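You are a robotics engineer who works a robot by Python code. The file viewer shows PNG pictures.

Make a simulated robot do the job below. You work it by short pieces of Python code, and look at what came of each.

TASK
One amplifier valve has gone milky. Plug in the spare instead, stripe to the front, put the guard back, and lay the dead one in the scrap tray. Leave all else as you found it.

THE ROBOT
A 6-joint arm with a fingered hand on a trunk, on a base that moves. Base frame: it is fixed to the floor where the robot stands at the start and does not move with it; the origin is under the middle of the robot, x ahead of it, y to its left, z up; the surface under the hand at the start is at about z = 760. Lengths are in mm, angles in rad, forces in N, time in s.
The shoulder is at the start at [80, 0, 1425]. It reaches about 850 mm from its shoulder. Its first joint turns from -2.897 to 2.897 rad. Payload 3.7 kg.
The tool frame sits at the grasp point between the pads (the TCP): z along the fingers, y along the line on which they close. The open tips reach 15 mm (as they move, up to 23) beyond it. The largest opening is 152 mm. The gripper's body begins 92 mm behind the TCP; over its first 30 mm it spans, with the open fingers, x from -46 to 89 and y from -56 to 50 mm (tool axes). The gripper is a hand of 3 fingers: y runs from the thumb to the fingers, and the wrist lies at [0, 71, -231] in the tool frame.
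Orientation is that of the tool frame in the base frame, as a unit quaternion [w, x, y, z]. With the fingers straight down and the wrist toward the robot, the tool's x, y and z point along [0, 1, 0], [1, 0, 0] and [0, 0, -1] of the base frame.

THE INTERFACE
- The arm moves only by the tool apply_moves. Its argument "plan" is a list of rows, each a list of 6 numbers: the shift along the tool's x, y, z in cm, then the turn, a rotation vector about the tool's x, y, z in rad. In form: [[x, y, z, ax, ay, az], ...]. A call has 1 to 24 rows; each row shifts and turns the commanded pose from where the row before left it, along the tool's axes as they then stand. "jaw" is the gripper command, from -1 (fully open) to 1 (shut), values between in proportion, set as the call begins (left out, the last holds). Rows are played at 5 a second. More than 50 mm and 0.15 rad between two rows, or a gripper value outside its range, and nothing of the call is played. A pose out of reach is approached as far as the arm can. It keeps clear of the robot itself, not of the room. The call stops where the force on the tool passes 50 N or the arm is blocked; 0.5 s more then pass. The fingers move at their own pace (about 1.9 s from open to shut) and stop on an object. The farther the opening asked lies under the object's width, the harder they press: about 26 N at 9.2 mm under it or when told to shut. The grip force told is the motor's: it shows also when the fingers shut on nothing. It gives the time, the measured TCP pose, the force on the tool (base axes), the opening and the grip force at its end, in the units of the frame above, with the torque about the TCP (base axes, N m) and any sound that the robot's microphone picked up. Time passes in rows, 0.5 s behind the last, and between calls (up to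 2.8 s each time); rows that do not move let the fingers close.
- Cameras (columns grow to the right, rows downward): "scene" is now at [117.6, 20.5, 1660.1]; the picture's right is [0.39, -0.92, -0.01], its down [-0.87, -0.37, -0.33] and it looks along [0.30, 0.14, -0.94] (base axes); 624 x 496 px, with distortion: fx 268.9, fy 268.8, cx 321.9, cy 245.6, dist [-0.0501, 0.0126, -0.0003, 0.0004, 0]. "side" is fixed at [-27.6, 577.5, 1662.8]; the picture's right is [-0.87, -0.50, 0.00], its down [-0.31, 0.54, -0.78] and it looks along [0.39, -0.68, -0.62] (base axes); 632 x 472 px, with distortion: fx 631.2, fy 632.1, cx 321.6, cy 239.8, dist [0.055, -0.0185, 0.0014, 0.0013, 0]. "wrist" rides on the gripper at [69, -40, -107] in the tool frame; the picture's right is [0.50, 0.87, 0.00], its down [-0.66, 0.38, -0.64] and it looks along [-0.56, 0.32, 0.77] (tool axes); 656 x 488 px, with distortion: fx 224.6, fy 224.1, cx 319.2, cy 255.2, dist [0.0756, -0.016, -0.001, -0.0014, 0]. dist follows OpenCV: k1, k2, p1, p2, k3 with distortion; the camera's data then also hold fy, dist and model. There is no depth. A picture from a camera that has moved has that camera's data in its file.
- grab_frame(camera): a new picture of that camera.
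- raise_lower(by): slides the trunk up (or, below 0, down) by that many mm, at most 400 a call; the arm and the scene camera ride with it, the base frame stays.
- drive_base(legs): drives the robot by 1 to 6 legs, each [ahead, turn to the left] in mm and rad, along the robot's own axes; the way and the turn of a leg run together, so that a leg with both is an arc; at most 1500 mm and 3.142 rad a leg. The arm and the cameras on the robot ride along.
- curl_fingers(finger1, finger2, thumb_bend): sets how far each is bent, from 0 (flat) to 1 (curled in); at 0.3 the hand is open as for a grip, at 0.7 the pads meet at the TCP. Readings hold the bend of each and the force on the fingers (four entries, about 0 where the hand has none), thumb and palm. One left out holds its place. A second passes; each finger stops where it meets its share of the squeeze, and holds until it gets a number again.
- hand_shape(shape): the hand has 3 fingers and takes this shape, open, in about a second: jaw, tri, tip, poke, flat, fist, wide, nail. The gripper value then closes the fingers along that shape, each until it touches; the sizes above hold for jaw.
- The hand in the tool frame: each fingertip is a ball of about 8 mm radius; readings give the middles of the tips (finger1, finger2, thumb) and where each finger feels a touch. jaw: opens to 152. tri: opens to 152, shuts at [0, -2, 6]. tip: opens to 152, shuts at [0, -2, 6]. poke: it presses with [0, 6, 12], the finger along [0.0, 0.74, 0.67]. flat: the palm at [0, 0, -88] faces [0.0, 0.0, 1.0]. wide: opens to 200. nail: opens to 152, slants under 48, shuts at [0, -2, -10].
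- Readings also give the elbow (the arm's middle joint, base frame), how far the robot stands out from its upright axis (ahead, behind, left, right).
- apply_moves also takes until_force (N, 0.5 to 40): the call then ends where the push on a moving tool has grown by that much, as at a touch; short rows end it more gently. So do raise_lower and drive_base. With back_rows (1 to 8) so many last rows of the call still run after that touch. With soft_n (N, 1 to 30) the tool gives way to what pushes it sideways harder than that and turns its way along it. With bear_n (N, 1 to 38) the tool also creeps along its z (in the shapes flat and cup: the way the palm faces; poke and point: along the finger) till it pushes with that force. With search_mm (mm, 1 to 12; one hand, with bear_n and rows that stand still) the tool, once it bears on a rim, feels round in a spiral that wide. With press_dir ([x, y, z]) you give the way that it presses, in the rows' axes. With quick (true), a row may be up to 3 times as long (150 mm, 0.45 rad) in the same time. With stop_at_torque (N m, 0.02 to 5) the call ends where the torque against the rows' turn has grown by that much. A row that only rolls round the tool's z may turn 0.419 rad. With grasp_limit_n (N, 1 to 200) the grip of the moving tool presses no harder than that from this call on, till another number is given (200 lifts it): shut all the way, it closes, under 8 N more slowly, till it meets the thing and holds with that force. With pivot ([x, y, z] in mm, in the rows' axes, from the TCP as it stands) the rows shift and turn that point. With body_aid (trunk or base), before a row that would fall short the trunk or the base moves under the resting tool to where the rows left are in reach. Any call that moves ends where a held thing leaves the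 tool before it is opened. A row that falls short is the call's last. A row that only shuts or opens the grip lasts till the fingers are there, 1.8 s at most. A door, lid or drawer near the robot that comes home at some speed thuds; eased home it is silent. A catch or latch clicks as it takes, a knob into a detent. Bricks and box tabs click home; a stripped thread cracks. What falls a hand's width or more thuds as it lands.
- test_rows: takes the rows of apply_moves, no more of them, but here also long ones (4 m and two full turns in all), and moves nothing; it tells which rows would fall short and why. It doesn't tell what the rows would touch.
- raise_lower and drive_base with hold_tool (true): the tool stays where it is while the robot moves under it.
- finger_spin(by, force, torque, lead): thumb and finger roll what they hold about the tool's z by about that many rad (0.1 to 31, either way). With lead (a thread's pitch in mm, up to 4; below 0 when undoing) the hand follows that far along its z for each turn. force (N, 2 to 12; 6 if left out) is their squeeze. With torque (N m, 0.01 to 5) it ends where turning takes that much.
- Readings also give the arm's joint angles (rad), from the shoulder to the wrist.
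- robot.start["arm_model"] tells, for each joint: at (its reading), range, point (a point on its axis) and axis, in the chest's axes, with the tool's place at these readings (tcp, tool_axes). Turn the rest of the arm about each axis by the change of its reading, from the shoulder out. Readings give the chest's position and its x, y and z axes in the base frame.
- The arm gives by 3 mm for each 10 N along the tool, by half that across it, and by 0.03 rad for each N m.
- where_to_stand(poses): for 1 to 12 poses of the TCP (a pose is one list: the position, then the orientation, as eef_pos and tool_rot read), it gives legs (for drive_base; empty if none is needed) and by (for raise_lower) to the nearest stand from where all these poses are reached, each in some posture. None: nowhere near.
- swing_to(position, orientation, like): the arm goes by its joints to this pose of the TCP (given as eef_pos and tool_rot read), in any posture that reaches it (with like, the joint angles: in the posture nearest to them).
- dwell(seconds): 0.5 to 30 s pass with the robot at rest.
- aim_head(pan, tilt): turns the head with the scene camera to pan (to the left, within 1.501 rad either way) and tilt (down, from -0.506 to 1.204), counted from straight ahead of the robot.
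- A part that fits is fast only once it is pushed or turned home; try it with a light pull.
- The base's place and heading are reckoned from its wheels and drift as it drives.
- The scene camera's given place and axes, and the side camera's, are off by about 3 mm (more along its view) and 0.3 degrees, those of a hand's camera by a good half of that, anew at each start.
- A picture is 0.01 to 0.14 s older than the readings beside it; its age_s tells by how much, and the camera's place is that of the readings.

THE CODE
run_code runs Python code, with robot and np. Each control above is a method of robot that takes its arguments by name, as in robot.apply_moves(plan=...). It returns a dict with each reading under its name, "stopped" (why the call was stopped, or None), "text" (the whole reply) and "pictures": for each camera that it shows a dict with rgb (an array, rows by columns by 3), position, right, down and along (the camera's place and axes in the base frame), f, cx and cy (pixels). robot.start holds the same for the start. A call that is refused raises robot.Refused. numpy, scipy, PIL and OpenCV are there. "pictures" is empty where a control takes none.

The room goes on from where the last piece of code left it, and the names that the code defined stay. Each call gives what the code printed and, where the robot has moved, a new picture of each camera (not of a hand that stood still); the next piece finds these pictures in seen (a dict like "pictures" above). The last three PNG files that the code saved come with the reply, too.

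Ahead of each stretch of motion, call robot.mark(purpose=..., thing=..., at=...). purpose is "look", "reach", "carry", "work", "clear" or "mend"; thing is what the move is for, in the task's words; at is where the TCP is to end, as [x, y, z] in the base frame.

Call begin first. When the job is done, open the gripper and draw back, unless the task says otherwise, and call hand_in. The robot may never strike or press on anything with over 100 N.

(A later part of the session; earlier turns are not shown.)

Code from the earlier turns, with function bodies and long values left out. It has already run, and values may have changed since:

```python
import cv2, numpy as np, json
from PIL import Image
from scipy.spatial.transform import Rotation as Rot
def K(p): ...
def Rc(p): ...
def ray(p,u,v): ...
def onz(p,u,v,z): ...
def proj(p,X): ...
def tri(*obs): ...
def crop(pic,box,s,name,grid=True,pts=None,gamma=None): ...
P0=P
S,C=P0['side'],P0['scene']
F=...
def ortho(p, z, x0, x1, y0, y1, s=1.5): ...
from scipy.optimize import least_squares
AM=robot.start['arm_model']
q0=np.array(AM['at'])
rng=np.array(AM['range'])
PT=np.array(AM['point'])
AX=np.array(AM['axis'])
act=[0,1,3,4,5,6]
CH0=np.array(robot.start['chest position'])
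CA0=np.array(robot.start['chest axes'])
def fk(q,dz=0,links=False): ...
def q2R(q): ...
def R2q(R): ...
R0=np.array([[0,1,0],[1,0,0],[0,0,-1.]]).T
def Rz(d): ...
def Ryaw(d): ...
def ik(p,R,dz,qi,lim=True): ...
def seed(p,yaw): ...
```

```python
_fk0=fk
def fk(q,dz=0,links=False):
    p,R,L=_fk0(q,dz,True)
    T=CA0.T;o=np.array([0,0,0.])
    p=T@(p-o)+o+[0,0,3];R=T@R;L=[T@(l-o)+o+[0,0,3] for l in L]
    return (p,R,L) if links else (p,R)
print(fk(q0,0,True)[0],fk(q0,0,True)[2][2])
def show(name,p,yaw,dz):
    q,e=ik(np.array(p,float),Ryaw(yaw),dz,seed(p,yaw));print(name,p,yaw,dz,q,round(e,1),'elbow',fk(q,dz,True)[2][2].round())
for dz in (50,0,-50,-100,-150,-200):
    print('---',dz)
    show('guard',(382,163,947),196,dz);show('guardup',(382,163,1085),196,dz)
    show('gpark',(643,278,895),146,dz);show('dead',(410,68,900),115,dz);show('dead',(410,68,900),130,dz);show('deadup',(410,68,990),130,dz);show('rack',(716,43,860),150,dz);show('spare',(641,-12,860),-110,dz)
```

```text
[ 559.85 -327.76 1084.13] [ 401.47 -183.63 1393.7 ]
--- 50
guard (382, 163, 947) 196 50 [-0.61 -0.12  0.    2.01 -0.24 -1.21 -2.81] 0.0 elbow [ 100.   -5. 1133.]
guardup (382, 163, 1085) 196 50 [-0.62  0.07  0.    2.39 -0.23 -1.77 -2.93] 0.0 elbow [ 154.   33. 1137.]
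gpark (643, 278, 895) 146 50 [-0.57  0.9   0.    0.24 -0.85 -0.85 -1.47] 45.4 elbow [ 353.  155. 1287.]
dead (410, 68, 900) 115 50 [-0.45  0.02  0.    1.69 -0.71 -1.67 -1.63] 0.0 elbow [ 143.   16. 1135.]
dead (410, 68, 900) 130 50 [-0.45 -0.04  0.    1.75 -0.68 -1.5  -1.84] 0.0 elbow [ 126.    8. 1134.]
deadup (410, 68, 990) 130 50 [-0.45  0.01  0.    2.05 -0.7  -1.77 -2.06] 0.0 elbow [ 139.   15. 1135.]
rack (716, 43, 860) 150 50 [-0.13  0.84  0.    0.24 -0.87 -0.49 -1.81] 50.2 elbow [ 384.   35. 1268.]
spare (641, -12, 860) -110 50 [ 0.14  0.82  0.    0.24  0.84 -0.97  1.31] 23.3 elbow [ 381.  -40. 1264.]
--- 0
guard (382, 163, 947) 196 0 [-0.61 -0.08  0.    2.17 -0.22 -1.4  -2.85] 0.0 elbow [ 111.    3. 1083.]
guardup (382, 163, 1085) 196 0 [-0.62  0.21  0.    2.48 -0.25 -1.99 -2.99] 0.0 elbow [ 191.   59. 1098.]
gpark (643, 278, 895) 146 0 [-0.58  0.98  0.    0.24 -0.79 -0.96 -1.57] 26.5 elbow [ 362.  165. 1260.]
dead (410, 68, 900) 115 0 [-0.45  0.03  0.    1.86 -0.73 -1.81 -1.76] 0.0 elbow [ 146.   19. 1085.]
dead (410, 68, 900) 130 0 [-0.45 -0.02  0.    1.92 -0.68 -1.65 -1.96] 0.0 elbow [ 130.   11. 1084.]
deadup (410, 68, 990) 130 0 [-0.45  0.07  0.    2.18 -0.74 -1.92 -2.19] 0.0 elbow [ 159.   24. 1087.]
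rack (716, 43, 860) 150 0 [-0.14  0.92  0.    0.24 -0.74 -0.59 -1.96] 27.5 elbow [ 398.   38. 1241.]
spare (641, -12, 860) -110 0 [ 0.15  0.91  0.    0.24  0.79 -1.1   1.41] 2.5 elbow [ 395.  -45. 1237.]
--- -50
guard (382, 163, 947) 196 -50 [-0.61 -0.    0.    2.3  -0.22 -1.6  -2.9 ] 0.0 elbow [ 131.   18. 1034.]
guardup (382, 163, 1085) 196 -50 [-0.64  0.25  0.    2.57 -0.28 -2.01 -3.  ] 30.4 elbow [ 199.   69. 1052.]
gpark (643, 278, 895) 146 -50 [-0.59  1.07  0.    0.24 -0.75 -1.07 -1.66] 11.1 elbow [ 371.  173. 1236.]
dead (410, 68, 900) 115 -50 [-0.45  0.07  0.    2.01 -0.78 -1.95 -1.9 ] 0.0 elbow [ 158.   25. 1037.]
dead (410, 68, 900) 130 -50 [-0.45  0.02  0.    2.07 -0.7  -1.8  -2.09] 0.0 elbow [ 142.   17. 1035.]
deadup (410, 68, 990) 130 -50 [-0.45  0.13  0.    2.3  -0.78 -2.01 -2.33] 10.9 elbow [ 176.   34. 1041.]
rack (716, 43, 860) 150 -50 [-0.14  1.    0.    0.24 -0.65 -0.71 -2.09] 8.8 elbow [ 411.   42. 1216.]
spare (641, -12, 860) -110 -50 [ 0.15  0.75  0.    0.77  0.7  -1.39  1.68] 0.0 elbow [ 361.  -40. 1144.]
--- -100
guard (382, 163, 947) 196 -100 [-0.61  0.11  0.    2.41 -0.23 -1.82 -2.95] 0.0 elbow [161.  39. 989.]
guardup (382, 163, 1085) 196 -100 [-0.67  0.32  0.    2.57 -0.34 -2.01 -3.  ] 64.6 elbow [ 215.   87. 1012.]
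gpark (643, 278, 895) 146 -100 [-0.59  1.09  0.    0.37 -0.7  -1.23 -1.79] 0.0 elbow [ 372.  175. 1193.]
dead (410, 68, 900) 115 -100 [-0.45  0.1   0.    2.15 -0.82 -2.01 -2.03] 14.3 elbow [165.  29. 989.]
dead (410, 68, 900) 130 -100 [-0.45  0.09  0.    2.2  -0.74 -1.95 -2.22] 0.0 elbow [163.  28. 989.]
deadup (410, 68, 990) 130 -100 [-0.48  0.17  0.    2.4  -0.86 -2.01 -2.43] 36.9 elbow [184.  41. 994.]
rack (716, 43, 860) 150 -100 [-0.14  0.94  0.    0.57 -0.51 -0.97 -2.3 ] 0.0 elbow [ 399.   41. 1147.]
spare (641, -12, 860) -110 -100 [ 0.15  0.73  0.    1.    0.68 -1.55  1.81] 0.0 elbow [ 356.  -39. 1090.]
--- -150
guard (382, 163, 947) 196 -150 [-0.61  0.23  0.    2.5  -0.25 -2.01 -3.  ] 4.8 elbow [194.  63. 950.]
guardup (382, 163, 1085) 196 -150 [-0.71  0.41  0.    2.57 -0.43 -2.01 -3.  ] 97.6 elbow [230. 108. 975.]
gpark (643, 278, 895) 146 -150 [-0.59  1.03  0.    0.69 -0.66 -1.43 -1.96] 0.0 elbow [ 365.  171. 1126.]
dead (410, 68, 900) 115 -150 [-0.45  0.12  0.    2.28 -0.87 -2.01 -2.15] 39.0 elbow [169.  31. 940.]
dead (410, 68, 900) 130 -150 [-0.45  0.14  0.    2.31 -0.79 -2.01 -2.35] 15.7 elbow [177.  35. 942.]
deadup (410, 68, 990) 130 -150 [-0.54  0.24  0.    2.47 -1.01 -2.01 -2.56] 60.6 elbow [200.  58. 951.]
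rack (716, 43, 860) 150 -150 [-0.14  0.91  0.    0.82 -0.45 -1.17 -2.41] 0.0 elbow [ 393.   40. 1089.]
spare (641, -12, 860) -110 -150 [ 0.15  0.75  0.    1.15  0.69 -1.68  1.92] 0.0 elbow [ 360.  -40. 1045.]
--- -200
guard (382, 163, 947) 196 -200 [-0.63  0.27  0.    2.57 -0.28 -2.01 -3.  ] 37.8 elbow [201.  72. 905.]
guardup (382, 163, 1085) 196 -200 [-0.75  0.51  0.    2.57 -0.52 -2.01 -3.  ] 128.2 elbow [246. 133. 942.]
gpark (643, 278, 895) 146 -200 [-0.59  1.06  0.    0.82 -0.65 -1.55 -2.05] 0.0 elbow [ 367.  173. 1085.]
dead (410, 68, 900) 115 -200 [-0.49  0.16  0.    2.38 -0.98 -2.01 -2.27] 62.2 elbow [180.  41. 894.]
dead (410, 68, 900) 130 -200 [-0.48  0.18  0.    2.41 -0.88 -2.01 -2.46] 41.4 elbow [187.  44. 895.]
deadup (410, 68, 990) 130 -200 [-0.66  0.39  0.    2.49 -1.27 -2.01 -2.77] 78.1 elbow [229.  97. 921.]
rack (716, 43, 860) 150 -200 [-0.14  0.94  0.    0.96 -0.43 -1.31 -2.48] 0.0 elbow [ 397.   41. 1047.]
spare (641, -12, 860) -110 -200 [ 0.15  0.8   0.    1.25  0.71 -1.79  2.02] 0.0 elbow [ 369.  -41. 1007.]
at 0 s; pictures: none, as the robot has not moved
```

```python
from scipy.interpolate import PchipInterpolator
from scipy.spatial.transform import RotationSpline, Slerp
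W0=P0['wrist']
print('sheet top',tri((S,268,168),(W0,391,134)),tri((S,323,80),(W0,287,372)))
print('sheet base',tri((S,257,269),(W0,370,85)),tri((S,341,283),(W0,235,38)))
last=robot.start
def pose(r=None):
    r=r or last; return np.array(r['eef_pos'],float),q2R(r['tool_rot'])
def yaw_of(R):
    M=R@R0.T; return np.degrees(np.arctan2(M[1,0]-M[0,1],M[0,0]+M[1,1]))
def path(wps,start=None,step=45,rstep=0.14,n=None,ease=True):
    p,R=start or pose()
    ps=[p]+[np.array(w[0],float) for w in wps];Rs=[R]+[w[1] for w in wps]
    rv=[Rot.from_matrix(Rs[i].T@Rs[i+1]).as_rotvec() for i in range(len(wps))]
    d=[max(np.linalg.norm(ps[i+1]-ps[i])/step,np.linalg.norm(rv[i])/rstep,1e-3) for i in range(len(wps))]
    s=np.r_[0,np.cumsum(d)];f=PchipInterpolator(s,np.array(ps));sl=Slerp(s,Rot.from_matrix(np.array(Rs)))
    ss=np.linspace(0,s[-1],600);pp=f(ss);rr=sl(ss)
    ds=np.maximum(np.linalg.norm(np.diff(pp,axis=0),axis=1)/step,(rr[:-1].inv()*rr[1:]).magnitude()/rstep)+1e-9
    c=np.r_[0,np.cumsum(ds)]
    N=n or max(1,int(np.ceil(c[-1]+(1 if ease and c[-1]>2 else 0)-1e-3)))
    w=np.ones(N)
    if ease and N>3: w[0]=w[-1]=0.5
    t=np.interp(np.cumsum(w)/w.sum()*c[-1],c,ss);t=np.clip(t,0,s[-1])
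    return [(f(x),sl([x]).as_matrix()[0]) for x in t]
def rows(poses,start=None):
    p,R=start or pose();out=[]
    for p2,R2 in poses:
        out.append([float(v) for v in np.r_[R.T@(p2-p)/10,Rot.from_matrix(R.T@R2).as_rotvec()]]);p,R=p2,R2
    return out
def DZ(r=None): return 55-(r or last)['trunk travel left (down, up)'][1]
def sim(poses,dz=None,q=None,every=3):
    q=np.array(last['joint angles']) if q is None else q;dz=DZ() if dz is None else dz
    for i,(p,R) in enumerate(poses):
        q,e=ik(p,R,dz,q)
        if i%every==0 or i==len(poses)-1 or e>1: print(i,p.round(),round(yaw_of(R)),q,round(e,1))
    return q
def rep(r):
    global last
    last=r;p,R=pose(r)
    print('t',r['time'],'stop',r['stopped'],'pos',p,'yaw %.1f'%(yaw_of(R)%360),'z',R[:,2].round(3).tolist(),'F',r['contact_force'],'T',r['torque'],'w',r['width'],'grip',r['grip_force'],'q',r['joint angles'],'dz',DZ())
    return r
def go(poses,**kw):
    rw=rows(poses);assert len(rw)<=24,len(rw)
    return rep(robot.apply_moves(plan=rw,**kw))
pa=path([((590,-230,1080),Ryaw(65)),((595,-110,1020),Ryaw(135))])
q=sim(pa);print(len(pa))
print(robot.test_rows(plan=rows(pa))['text'])
pb=path([((480,50,1030),Ryaw(168)),((382,163,1020),Ryaw(196))],start=pa[-1]);sim(pb,q=q)
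```

```text
sheet top (array([ 583.24, -269.75, 1017.23]), [2.6662750633323493, 2.6662750633322387]) (array([ 671.51, -633.58, 1038.83]), [5.739684078903337, 5.739684078903673])
sheet base (array([ 621.86, -259.09,  750.91]), [2.4660442731054233, 2.466044273105375]) (array([ 435.8 , -310.36,  753.28]), [0.9075867879937748, 0.9075867879939038])
0 [ 562. -322. 1084.] 4 [ 0.54  1.39  0.    0.03 -0.39 -1.92 -0.64] 1.3
1 [ 567. -311. 1084.] 12 [ 0.51  1.39  0.    0.03 -0.45 -1.89 -0.74] 4.6
2 [ 572. -299. 1084.] 20 [ 0.48  1.39  0.    0.03 -0.5  -1.86 -0.85] 8.3
3 [ 577. -288. 1084.] 28 [ 0.45  1.39  0.    0.03 -0.54 -1.83 -0.95] 12.3
4 [ 581. -276. 1083.] 36 [ 0.42  1.38  0.    0.03 -0.59 -1.79 -1.05] 16.7
5 [ 584. -264. 1082.] 43 [ 0.39  1.38  0.    0.03 -0.62 -1.75 -1.15] 21.7
6 [ 587. -251. 1082.] 51 [ 0.36  1.38  0.    0.03 -0.65 -1.71 -1.24] 27.0
7 [ 589. -239. 1081.] 59 [ 0.33  1.37  0.    0.03 -0.67 -1.67 -1.34] 32.9
8 [ 590. -226. 1080.] 67 [ 0.3   1.37  0.    0.03 -0.69 -1.63 -1.44] 39.7
9 [ 591. -213. 1077.] 75 [ 0.28  1.36  0.    0.03 -0.7  -1.58 -1.53] 47.3
10 [ 592. -200. 1073.] 83 [ 0.25  1.35  0.    0.03 -0.7  -1.52 -1.62] 54.6
11 [ 593. -187. 1068.] 91 [ 0.23  1.34  0.    0.03 -0.69 -1.46 -1.72] 61.6
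12 [ 594. -174. 1061.] 99 [ 0.2   1.33  0.    0.03 -0.68 -1.4  -1.81] 68.0
13 [ 594. -160. 1053.] 107 [ 0.18  1.32  0.    0.03 -0.66 -1.34 -1.91] 74.0
14 [ 595. -146. 1044.] 115 [ 0.16  1.3   0.    0.03 -0.63 -1.27 -2.01] 79.4
15 [ 595. -132. 1035.] 123 [ 0.14  1.28  0.    0.03 -0.59 -1.21 -2.11] 84.1
16 [ 595. -117. 1025.] 131 [ 0.13  1.27  0.    0.03 -0.54 -1.14 -2.23] 88.1
17 [ 595. -110. 1020.] 135 [ 0.12  1.26  0.    0.03 -0.51 -1.11 -2.29] 89.9
18
would fall short: row 2, 4, 6, 8, 10, 12 (row 2: joint 3 at its end (1 is at the shoulder); short by 12.0 mm and 0.122 rad; another posture of the arm reaches the last pose; with body_aid the robot looks for a place from which the rows are in reach)
fingertips at the last pose, as now bent (base frame): [[508.0, -128.0, 1007.0], [610.0, -24.0, 1010.0], [648.0, -164.0, 1017.0]]
0 [ 583.  -92. 1022.] 139 [ 0.09  1.26  0.    0.03 -0.49 -1.13 -2.34] 100.8
1 [ 558.  -55. 1026.] 146 [ 0.02  1.25  0.    0.03 -0.45 -1.18 -2.42] 121.4
2 [ 532.  -19. 1028.] 153 [-0.06  1.24  0.    0.03 -0.42 -1.22 -2.49] 140.4
3 [ 506.   17. 1030.] 161 [-0.15  1.23  0.    0.03 -0.39 -1.25 -2.55] 157.5
4 [ 479.   51. 1030.] 168 [-0.24  1.21  0.    0.03 -0.37 -1.28 -2.59] 172.5
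5 [ 452.   85. 1029.] 176 [-0.35  1.19  0.    0.03 -0.35 -1.3  -2.63] 184.9
6 [ 424.  117. 1026.] -176 [-0.46  1.17  0.    0.03 -0.34 -1.31 -2.66] 194.5
7 [ 396.  148. 1022.] -168 [-0.59  1.15  0.    0.03 -0.33 -1.31 -2.67] 201.3
8 [ 382.  163. 1020.] -164 [-0.65  1.14  0.    0.03 -0.33 -1.31 -2.68] 203.6
at 0 s; pictures: scene, wrist, side
```

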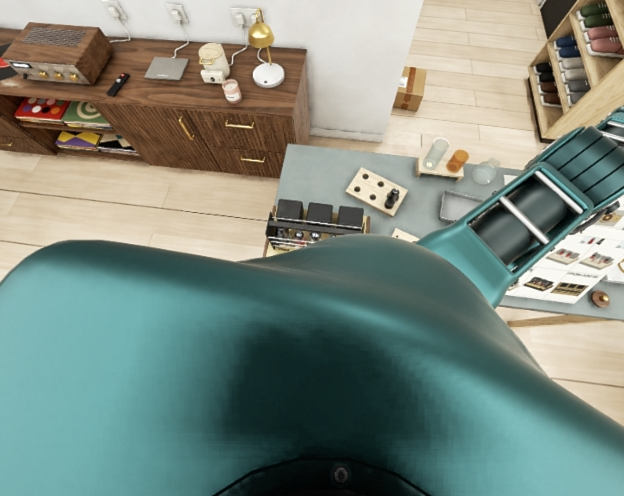

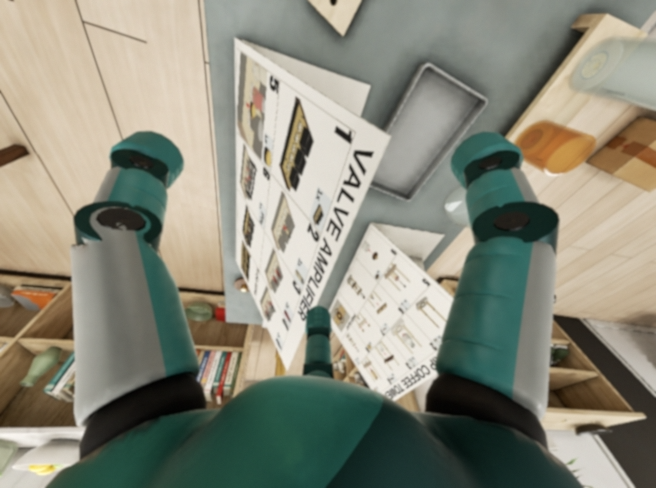

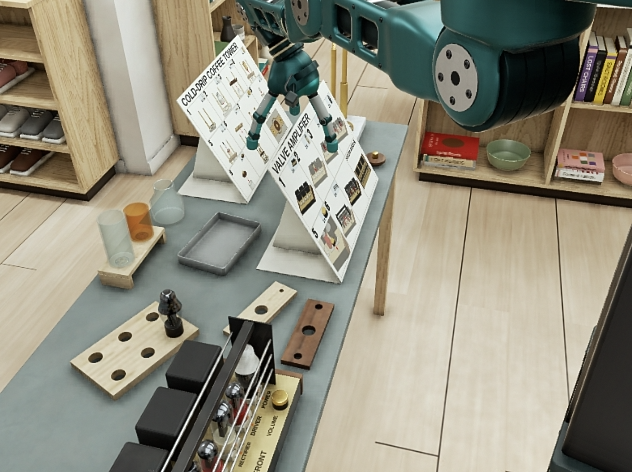

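```python
tips=np.array([[73,42,6],[-73,42,6],[0,-84,6.]])
def segd(P,a,b):
    t=np.clip((P-a)@(b-a)/((b-a)@(b-a)),0,1);return np.linalg.norm(P-(a+t[:,None]*(b-a)),axis=1)
A_,B_=np.array([583,-270,1017.]),np.array([675,-640,1025.])
for tgt,yaw in [((590,-110,1030),140)]:
    qt,e=ik(np.array(tgt,float),Ryaw(yaw),0,seed(tgt,yaw));print(qt,e)
    for s in np.linspace(0,1,11):
        p,R=fk(q0+(qt-q0)*s);T=p+tips@R.T
        print(round(s,1),p.round(),round(yaw_of(R)),R[:,2],'tip z',T[:,2].round(),'sheet',segd(T,A_,B_).round())
pb=path([((480,50,1030),Ryaw(170)),((382,163,1020),Ryaw(196))],start=(np.array(tgt,float),Ryaw(yaw)));sim(pb,q=qt,every=1)
```

```text
[ 0.15  0.51  0.    1.68 -0.34 -1.55 -2.69] 2.7916542251553677e-13
0.0 [ 560. -328. 1084.] 0 [ 0.06 -0.04 -1.  ] tip z [1078. 1084. 1073.] sheet [ 66.  65. 130.]
0.1 [ 594. -303. 1069.] 13 [ 0.15  0.05 -0.99] tip z [1071. 1069. 1050.] sheet [81. 66. 85.]
0.2 [ 620. -274. 1057.] 27 [ 0.19  0.14 -0.97] tip z [1064. 1059. 1032.] sheet [102. 101.  45.]
0.3 [ 638. -245. 1048.] 41 [ 0.2   0.21 -0.96] tip z [1057. 1053. 1017.] sheet [121. 134.  11.]
0.4 [ 646. -215. 1040.] 56 [ 0.19  0.27 -0.94] tip z [1048. 1048. 1007.] sheet [137. 158.  20.]
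0.5 [ 648. -188. 1034.] 70 [ 0.15  0.31 -0.94] tip z [1039. 1045.  999.] sheet [148. 178.  44.]
0.6 [ 643. -164. 1028.] 85 [ 0.1   0.31 -0.95] tip z [1031. 1041.  996.] sheet [155. 197.  65.]
0.7 [ 633. -144. 1025.] 100 [ 0.05  0.28 -0.96] tip z [1023. 1037.  997.] sheet [159. 214.  84.]
0.8 [ 620. -128. 1023.] 114 [ 0.01  0.21 -0.98] tip z [1018. 1032. 1001.] sheet [158. 227. 100.]
0.9 [ 606. -117. 1025.] 127 [-0.01  0.12 -0.99] tip z [1018. 1027. 1010.] sheet [155. 237. 114.]
1.0 [ 590. -110. 1030.] 140 [ 0. -0. -1.] tip z [1024. 1024. 1024.] sheet [150. 244. 128.]
0 [ 579.  -92. 1030.] 143 [ 0.12  0.47  0.    1.75 -0.33 -1.57 -2.72] 0.0
1 [ 556.  -55. 1030.] 150 [ 0.05  0.4   0.    1.88 -0.3  -1.62 -2.78] 0.0
2 [ 531.  -20. 1030.] 157 [-0.03  0.33  0.    2.   -0.28 -1.65 -2.82] 0.0
3 [ 506.   15. 1030.] 163 [-0.11  0.26  0.    2.1  -0.26 -1.68 -2.86] 0.0
4 [ 480.   50. 1030.] 170 [-0.21  0.21  0.    2.18 -0.25 -1.7  -2.88] 0.0
5 [ 453.   83. 1029.] 177 [-0.31  0.15  0.    2.26 -0.23 -1.72 -2.9 ] 0.0
6 [ 426.  116. 1026.] -175 [-0.42  0.1   0.    2.31 -0.23 -1.72 -2.92] 0.0
7 [ 397.  147. 1022.] -168 [-0.55  0.06  0.    2.35 -0.22 -1.71 -2.92] 0.0
8 [ 382.  163. 1020.] -164 [-0.61  0.04  0.    2.36 -0.23 -1.7  -2.92] 0.0
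at 0 s; pictures: none, as the robot has not moved
```

```python
for tgt,yaw in [((570,-90,1060),145),((560,-70,1040),148),((382,163,1030),196)]:
    qt,e=ik(np.array(tgt,float),Ryaw(yaw),45,seed(tgt,yaw));print(qt,e)
    for s in np.linspace(0,1,11):
        p,R=fk(q0+(qt-q0)*s,45);T=p+tips@R.T
        print(round(s,1),p.round(),round(yaw_of(R)),R[:,2],'tip z',T[:,2].round(),'sheet',segd(T,A_,B_).round())
```

```text
[ 0.12  0.42  0.    1.77 -0.31 -1.54 -2.74] 5.228597595162664e-13
0.0 [ 561. -328. 1129.] 0 [ 0.06 -0.04 -1.  ] tip z [1123. 1129. 1118.] sheet [109. 110. 153.]
0.1 [ 596. -300. 1111.] 13 [ 0.15  0.05 -0.99] tip z [1113. 1110. 1092.] sheet [115. 103. 106.]
0.2 [ 622. -269. 1097.] 27 [ 0.19  0.15 -0.97] tip z [1104. 1098. 1071.] sheet [129. 125.  66.]
0.3 [ 639. -236. 1085.] 42 [ 0.2   0.23 -0.95] tip z [1094. 1089. 1053.] sheet [144. 152.  37.]
0.4 [ 646. -204. 1075.] 57 [ 0.18  0.29 -0.94] tip z [1084. 1083. 1040.] sheet [157. 172.  31.]
0.5 [ 645. -174. 1066.] 73 [ 0.14  0.33 -0.94] tip z [1073. 1078. 1031.] sheet [167. 193.  48.]
0.6 [ 637. -148. 1059.] 88 [ 0.09  0.33 -0.94] tip z [1062. 1073. 1026.] sheet [174. 213.  70.]
0.7 [ 624. -126. 1055.] 103 [ 0.03  0.29 -0.96] tip z [1053. 1068. 1026.] sheet [177. 231.  91.]
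0.8 [ 607. -109. 1052.] 118 [-0.    0.22 -0.98] tip z [1047. 1062. 1030.] sheet [178. 246. 111.]
0.9 [ 589.  -98. 1054.] 132 [-0.02  0.12 -0.99] tip z [1047. 1057. 1039.] sheet [176. 258. 129.]
1.0 [ 570.  -90. 1060.] 145 [ 0. -0. -1.] tip z [1054. 1054. 1054.] sheet [174. 267. 148.]
[ 0.08  0.36  0.    1.79 -0.3  -1.49 -2.74] 2.7140503181426406e-13
0.0 [ 561. -328. 1129.] 0 [ 0.06 -0.04 -1.  ] tip z [1123. 1129. 1118.] sheet [109. 110. 153.]
0.1 [ 597. -298. 1108.] 14 [ 0.15  0.06 -0.99] tip z [1110. 1107. 1089.] sheet [114. 101. 103.]
0.2 [ 623. -264. 1090.] 28 [ 0.19  0.15 -0.97] tip z [1098. 1092. 1064.] sheet [128. 124.  60.]
0.3 [ 639. -228. 1075.] 43 [ 0.2   0.23 -0.95] tip z [1085. 1080. 1044.] sheet [145. 151.  27.]
0.4 [ 645. -194. 1063.] 59 [ 0.18  0.3  -0.94] tip z [1072. 1071. 1028.] sheet [161. 172.  27.]
0.5 [ 643. -161. 1052.] 74 [ 0.13  0.33 -0.93] tip z [1058. 1064. 1016.] sheet [174. 196.  53.]
0.6 [ 633. -133. 1043.] 90 [ 0.08  0.33 -0.94] tip z [1046. 1057. 1009.] sheet [183. 220.  79.]
0.7 [ 618. -109. 1036.] 105 [ 0.02  0.29 -0.96] tip z [1035. 1050. 1007.] sheet [189. 241. 103.]
0.8 [ 600.  -91. 1033.] 120 [-0.01  0.22 -0.98] tip z [1028. 1043. 1011.] sheet [192. 260. 125.]
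0.9 [ 580.  -78. 1034.] 135 [-0.02  0.12 -0.99] tip z [1027. 1037. 1019.] sheet [191. 274. 144.]
1.0 [ 560.  -70. 1040.] 148 [ 0. -0. -1.] tip z [1034. 1034. 1034.] sheet [188. 285. 164.]
[-0.62 -0.03  0.    2.27 -0.22 -1.56 -2.89] 1.4613191297562978e-13
0.0 [ 561. -328. 1129.] 0 [ 0.06 -0.04 -1.  ] tip z [1123. 1129. 1118.] sheet [109. 110. 153.]
0.1 [ 615. -259. 1097.] 18 [ 0.15  0.08 -0.99] tip z [1100. 1095. 1077.] sheet [134. 112.  76.]
0.2 [ 648. -182. 1069.] 37 [ 0.17  0.21 -0.96] tip z [1079. 1070. 1041.] sheet [190. 162.  48.]
0.3 [ 657. -102. 1046.] 57 [ 0.14  0.31 -0.94] tip z [1059. 1051. 1012.] sheet [248. 230. 109.]
0.4 [ 646.  -27. 1028.] 77 [ 0.07  0.38 -0.92] tip z [1039. 1037.  990.] sheet [300. 304. 178.]
0.5 [ 617.   39. 1013.] 98 [-0.02  0.4  -0.92] tip z [1022. 1027.  975.] sheet [343. 373. 243.]
0.6 [ 575.   92. 1004.] 119 [-0.11  0.36 -0.93] tip z [1008. 1019.  967.] sheet [376. 434. 302.]
0.7 [526. 130. 999.] 139 [-0.16  0.29 -0.94] tip z [ 998. 1015.  968.] sheet [398. 483. 354.]
0.8 [ 475.  153. 1001.] 159 [-0.16  0.19 -0.97] tip z [ 996. 1013.  977.] sheet [411. 520. 399.]
0.9 [ 426.  163. 1011.] 178 [-0.11  0.08 -0.99] tip z [1004. 1016.  996.] sheet [416. 545. 438.]
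1.0 [ 382.  163. 1030.] -164 [ 0.  0. -1.] tip z [1024. 1024. 1024.] sheet [415. 557. 472.]
at 0 s; pictures: none, as the robot has not moved
```

```python
q1=q0.copy();q1[0]=0.29;q1[3]=0.06
pa=[fk(q0+(q1-q0)*s) for s in (0.12,0.37,0.63,0.88,1)]
off=pose()[0]-fk(q0)[0];pa=[(p+off,R) for p,R in pa]
tgt,yaw=(560,-70,1010),148
qt,e=ik(np.array(tgt,float),Ryaw(yaw),0,seed(tgt,yaw));print(qt,e)
mind=1e9;minz=1e9
for s in np.linspace(0,1,21):
    p,R=fk(q1+(qt-q1)*s);T=p+tips@R.T;mind=min(mind,segd(T,A_,B_).min());minz=min(minz,T[:,2].min())
print(mind,minz)
t=robot.test_rows(plan=rows(pa))['text'];print(t)
if mind>60 and 'would fall short' not in t:
    robot.mark(purpose='reach',thing='guard',at=[382,163,947])
    go(pa,jaw=0.0)
    rep(robot.swing_to(position=list(map(float,tgt)),orientation=R2q(Ryaw(yaw)),like=[float(v) for v in qt]))
    print(last['text'])
```

```text
[ 0.08  0.39  0.    1.82 -0.3  -1.54 -2.75] 7.159042190955427e-13
68.13664434406911 976.1118578814308
every row is in reach
fingertips at the last pose, as now bent (base frame): [[647.0, -107.0, 1082.0], [686.0, -247.0, 1095.0], [546.0, -212.0, 1072.0]]
t 1.6 stop None pos [ 633.2 -190.5 1085.7] yaw 15.2 z [0.068, -0.032, -0.997] F [0.4, 0.1, 0.4] T [0.0, -0.01, -0.01] w 79.9 grip 0.0 q [0.278, 1.403, 0.0, 0.035, -0.37, -1.943, -0.569] dz 0.0
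t 4.7 stop None pos [ 562.1  -70.2 1010.4] yaw 147.6 z [-0.005, 0.002, -1.0] F [-0.4, 0.8, 0.2] T [-0.01, -0.01, -0.03] w 75.0 grip 0.1 q [0.082, 0.396, 0.0, 1.801, -0.3, -1.541, -2.752] dz 0.0
time: 4.7
eef_pos: [562.1, -70.2, 1010.4]
tool_rot: [-0.002, -0.482, 0.876, 0.002]
contact_force: [-0.4, 0.8, 0.2]
torque: [-0.01, -0.01, -0.03]
width: 75.0
grip_force: 0.1
shape: jaw
bend: [0.5, 0.5, 0.5]
finger forces: [0.0, 0.0, 0.0, 0.1, 0.1, 0.0]
fingertips: [[40.1, 22.1, 6.4], [-40.2, 22.8, 7.3], [0.1, -46.4, 6.1]]
joint angles: [0.082, 0.396, 0.0, 1.801, -0.3, -1.541, -2.752]
elbow: [242.7, -12.6, 1125.6]
trunk travel left (down, up): [-785.0, 55.0]
robot x, y, heading: [1.9, -1.2, -0.005]
stands out: [636.0, 267.0, 304.0, 304.0]
chest position: [32.6, -1.3, 1428.1]
chest axes: [[0.9997, 0.0, -0.0226], [0.0, 1.0, 0.0006], [0.0226, -0.0006, 0.9997]]
head pan, tilt: [0.405, 1.213]
at 5 s; pictures: scene, wrist, side
```

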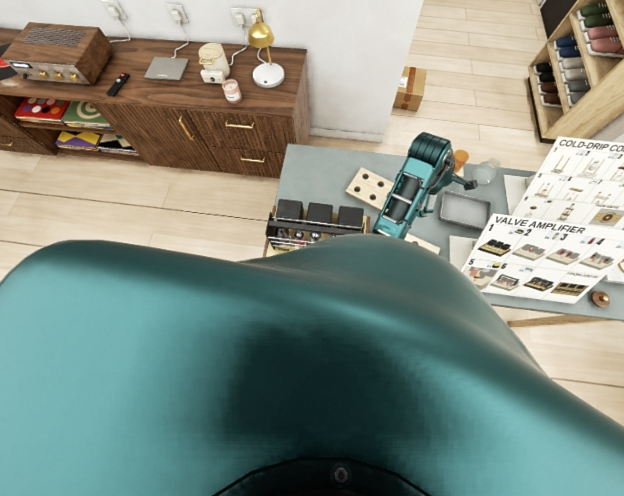

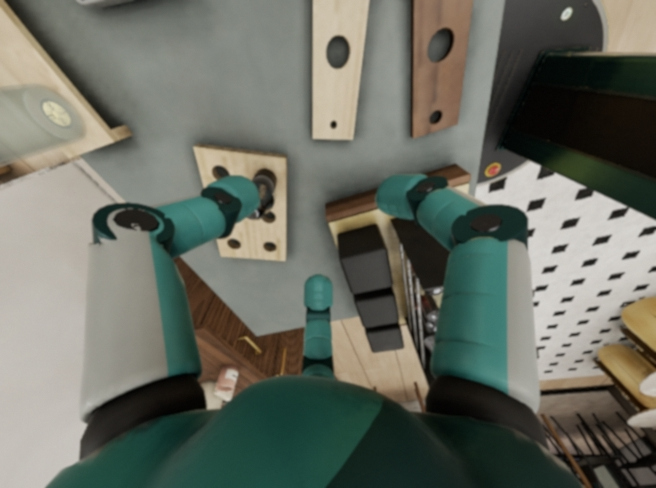

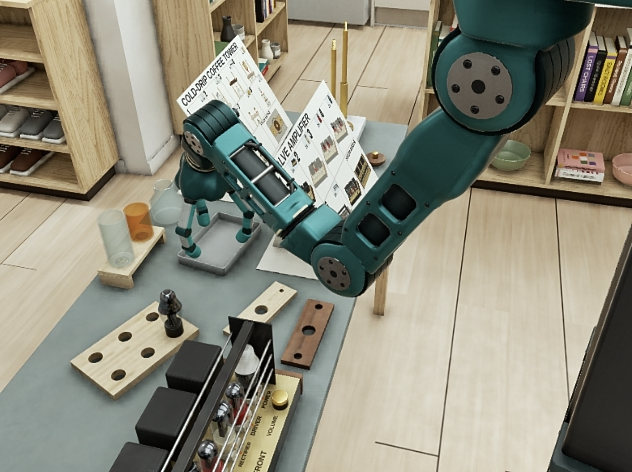

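```python
P1=dict(seen)
crop(P1['wrist'],(230,150,310,235),12,'a.png',gamma=0.6)
crop(P1['wrist'],(320,150,490,390),5,'b.png',gamma=0.6)
crop(P1['scene'],(455,205,624,310),8,'c.png',grid=False)
```

```text
at 5 s; pictures: a.png, b.png, c.png
```

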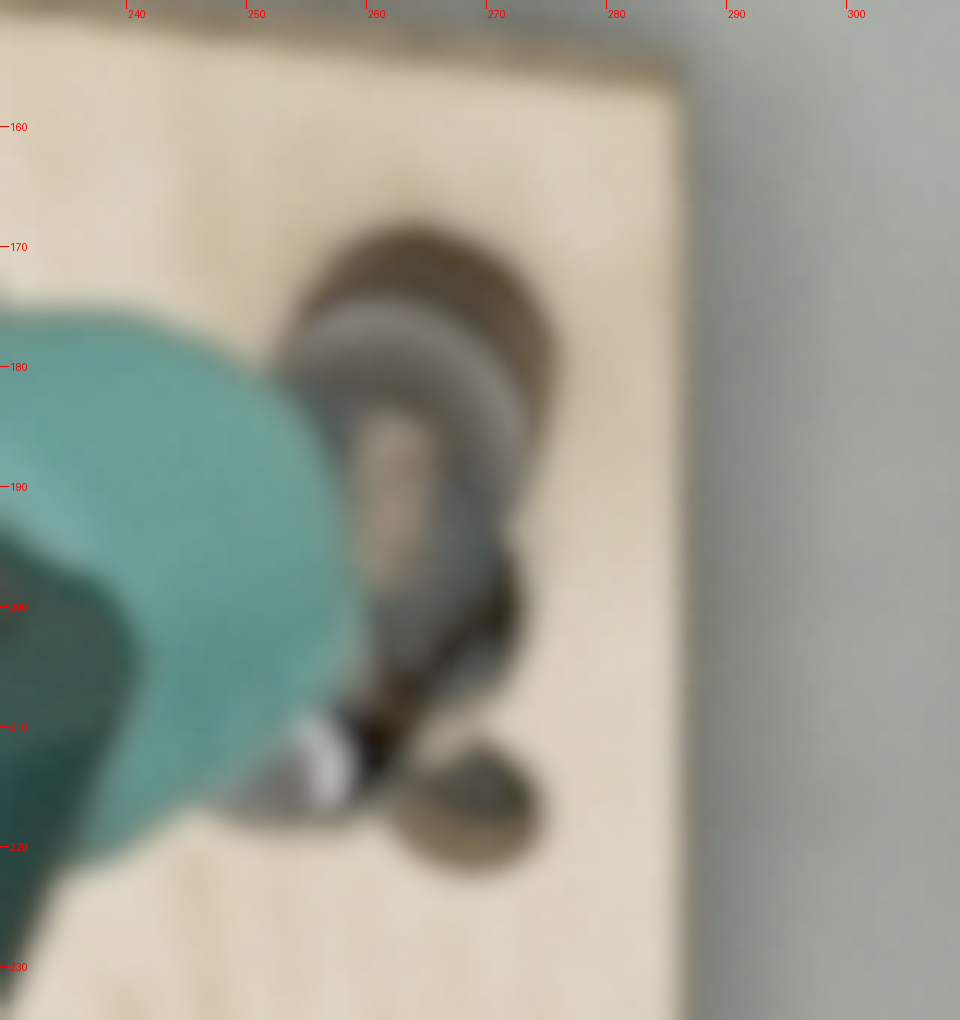

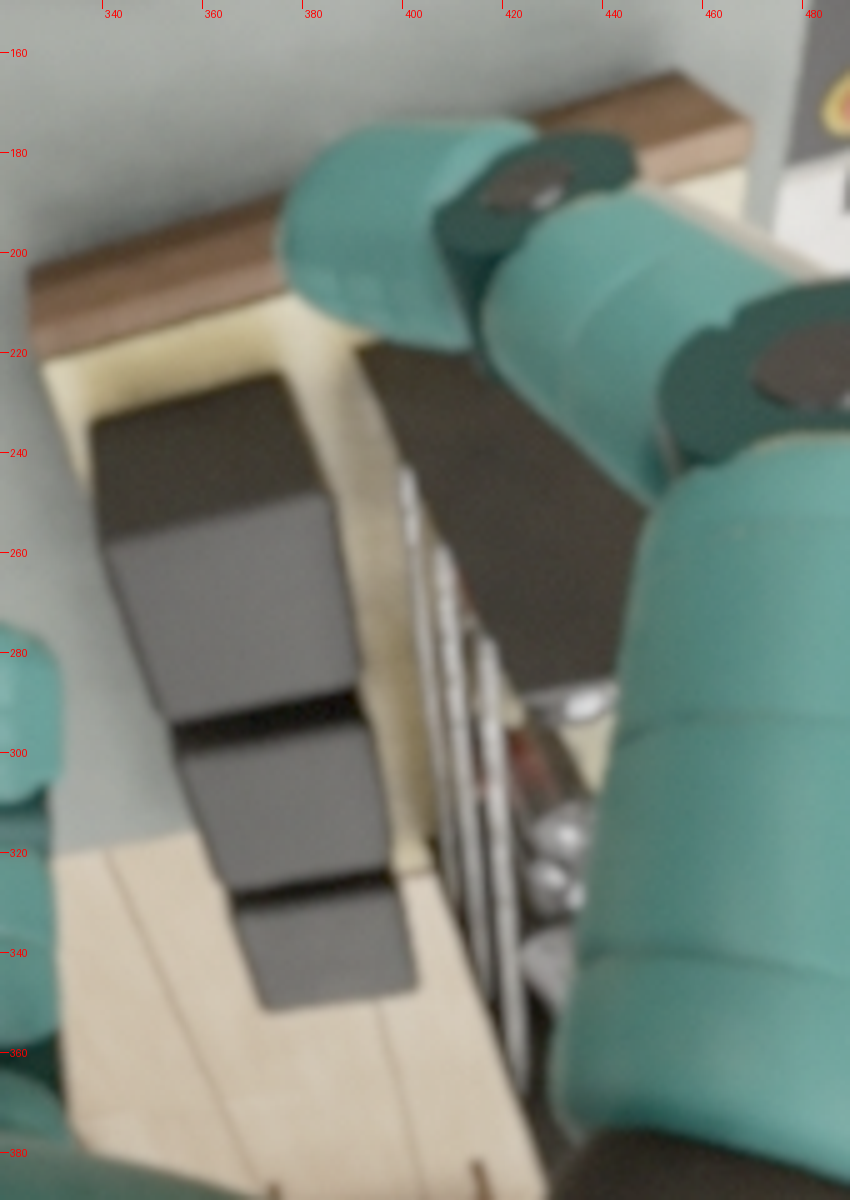

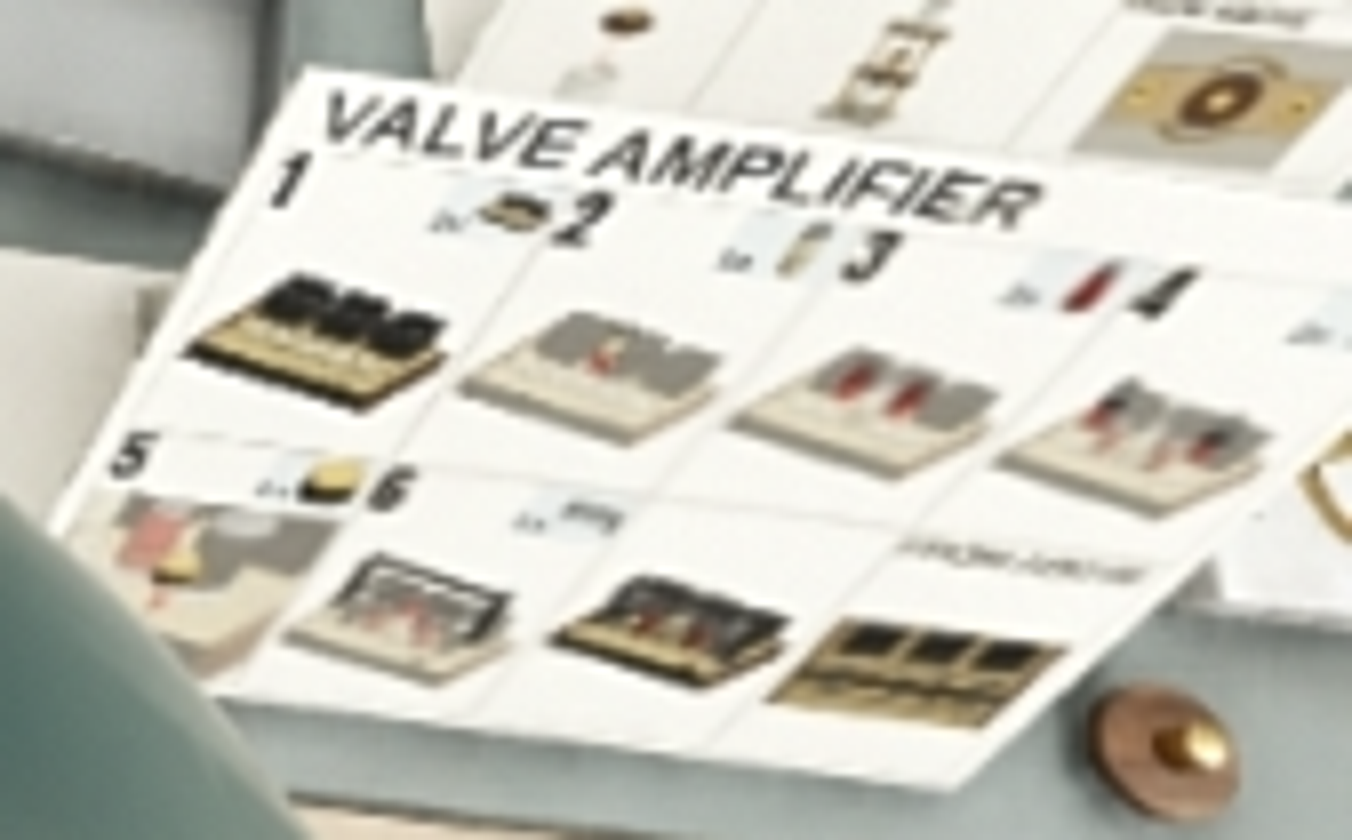

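```python
W1=P1['wrist']
for k,(a,b) in {'guard back top R':((422,288),(228,315.7)),'rack near-right':((286.5,157),(198.3,328)),'rack far-right':((194,146.5),(155.5,300.5)),'hole4':((268.5,216.5),(147.5,352)),'tr3 back right':((339.5,258),(184.5,339.5)),'cheek front':((469,173),(302,374.5))}.items():
    print(k,tri((W1,*a),(S,*b)))
ev=np.array([np.cos(np.radians(15.5)),np.sin(np.radians(15.5)),0]);eu=np.array([-ev[1],ev[0],0])
hov=np.array([382,163,985.])-4.8*ev
pb=path([((470,55,1008),Ryaw(171)),(hov,Ryaw(195.5))],step=40)
t=robot.test_rows(plan=rows(pb))['text'];print(len(pb),t)
if 'would fall short' not in t:
    go(pb,jaw=0.15)
```

```text
guard back top R (array([453.98,  40.16, 951.71]), [1.3019728758204299, 1.301972875820507])
rack near-right (array([609.85, -46.  , 764.86]), [0.8296257188241325, 0.8296257188242798])
rack far-right (array([735.87, -63.41, 765.18]), [2.555509912591077, 2.5555099125911407])
hole4 (array([653.41,  50.15, 767.  ]), [2.34428220106663, 2.3442822010668576])
tr3 back right (array([536.9 ,  61.38, 873.07]), [1.1857419169981114, 1.1857419169979977])
cheek front (array([357.87, -22.94, 802.39]), [0.05563826621340773, 0.0556382662133317])
9 every row is in reach
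fingertips at the last pose, as now bent (base frame): [[363.0, 116.0, 976.0], [341.0, 193.0, 976.0], [418.0, 173.0, 977.0]]
t 7.6 stop None pos [374.1 161.5 985.4] yaw 195.8 z [0.009, -0.002, -1.0] F [0.0, -0.6, 0.4] T [-0.03, 0.03, -0.02] w 63.7 grip 0.0 q [-0.628, -0.059, 0.0, 2.299, -0.239, -1.545, -2.873] dz 0.0
at 8 s; pictures: scene, wrist, side
```

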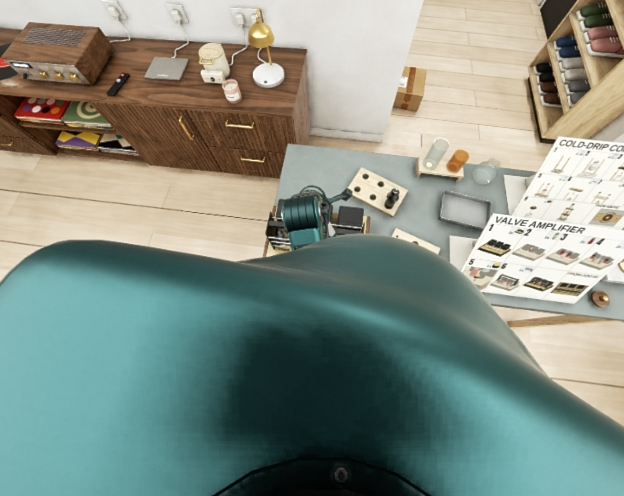

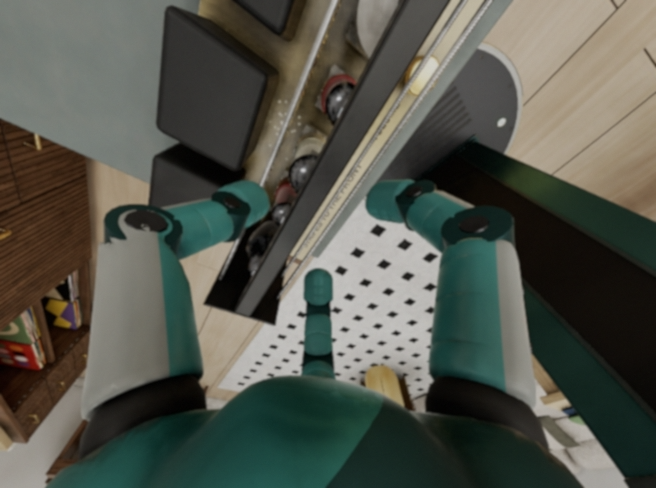

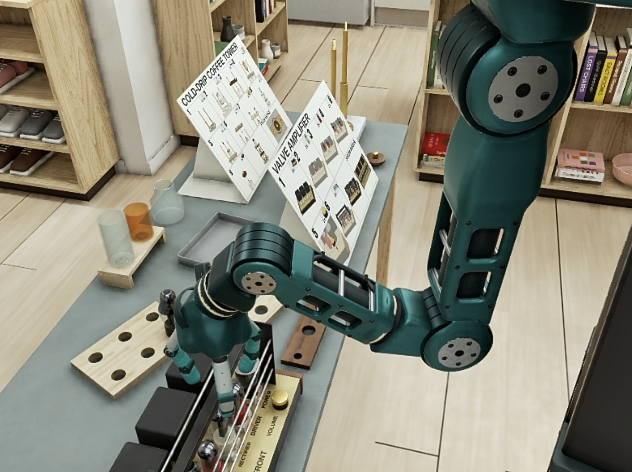

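```python
P2=dict(seen);W2=P2['wrist']
CMD=(np.array([560,-70,1010.]),Ryaw(148))
def advance(c,rw):
    p,R=c
    for r in rw: p=p+R@np.array(r[:3])*10;R=R@Rot.from_rotvec(r[3:]).as_matrix()
    return p,R
CMD=advance(CMD,rows(pb,start=(np.array([562.1,-70.2,1010.4]),q2R([-0.002,-0.482,0.876,0.002]))))
print(CMD[0],yaw_of(CMD[1]),CMD[1][:,2].round(4).tolist(),pose()[0])
crop(W2,(190,180,330,335),7,'a.png',gamma=0.55)
crop(W2,(270,0,470,200),6,'b.png',gamma=0.55)
Image.fromarray((255*(ortho(W2,952,300,470,60,330,4)/255.)**0.6).astype(np.uint8)).save('c.png')
```

```text
[373.97 160.72 983.23] -164.141671888339 [0.0054, -0.0015, -1.0] [374.1 161.5 985.4]
at 8 s; pictures: a.png, b.png, c.png
```

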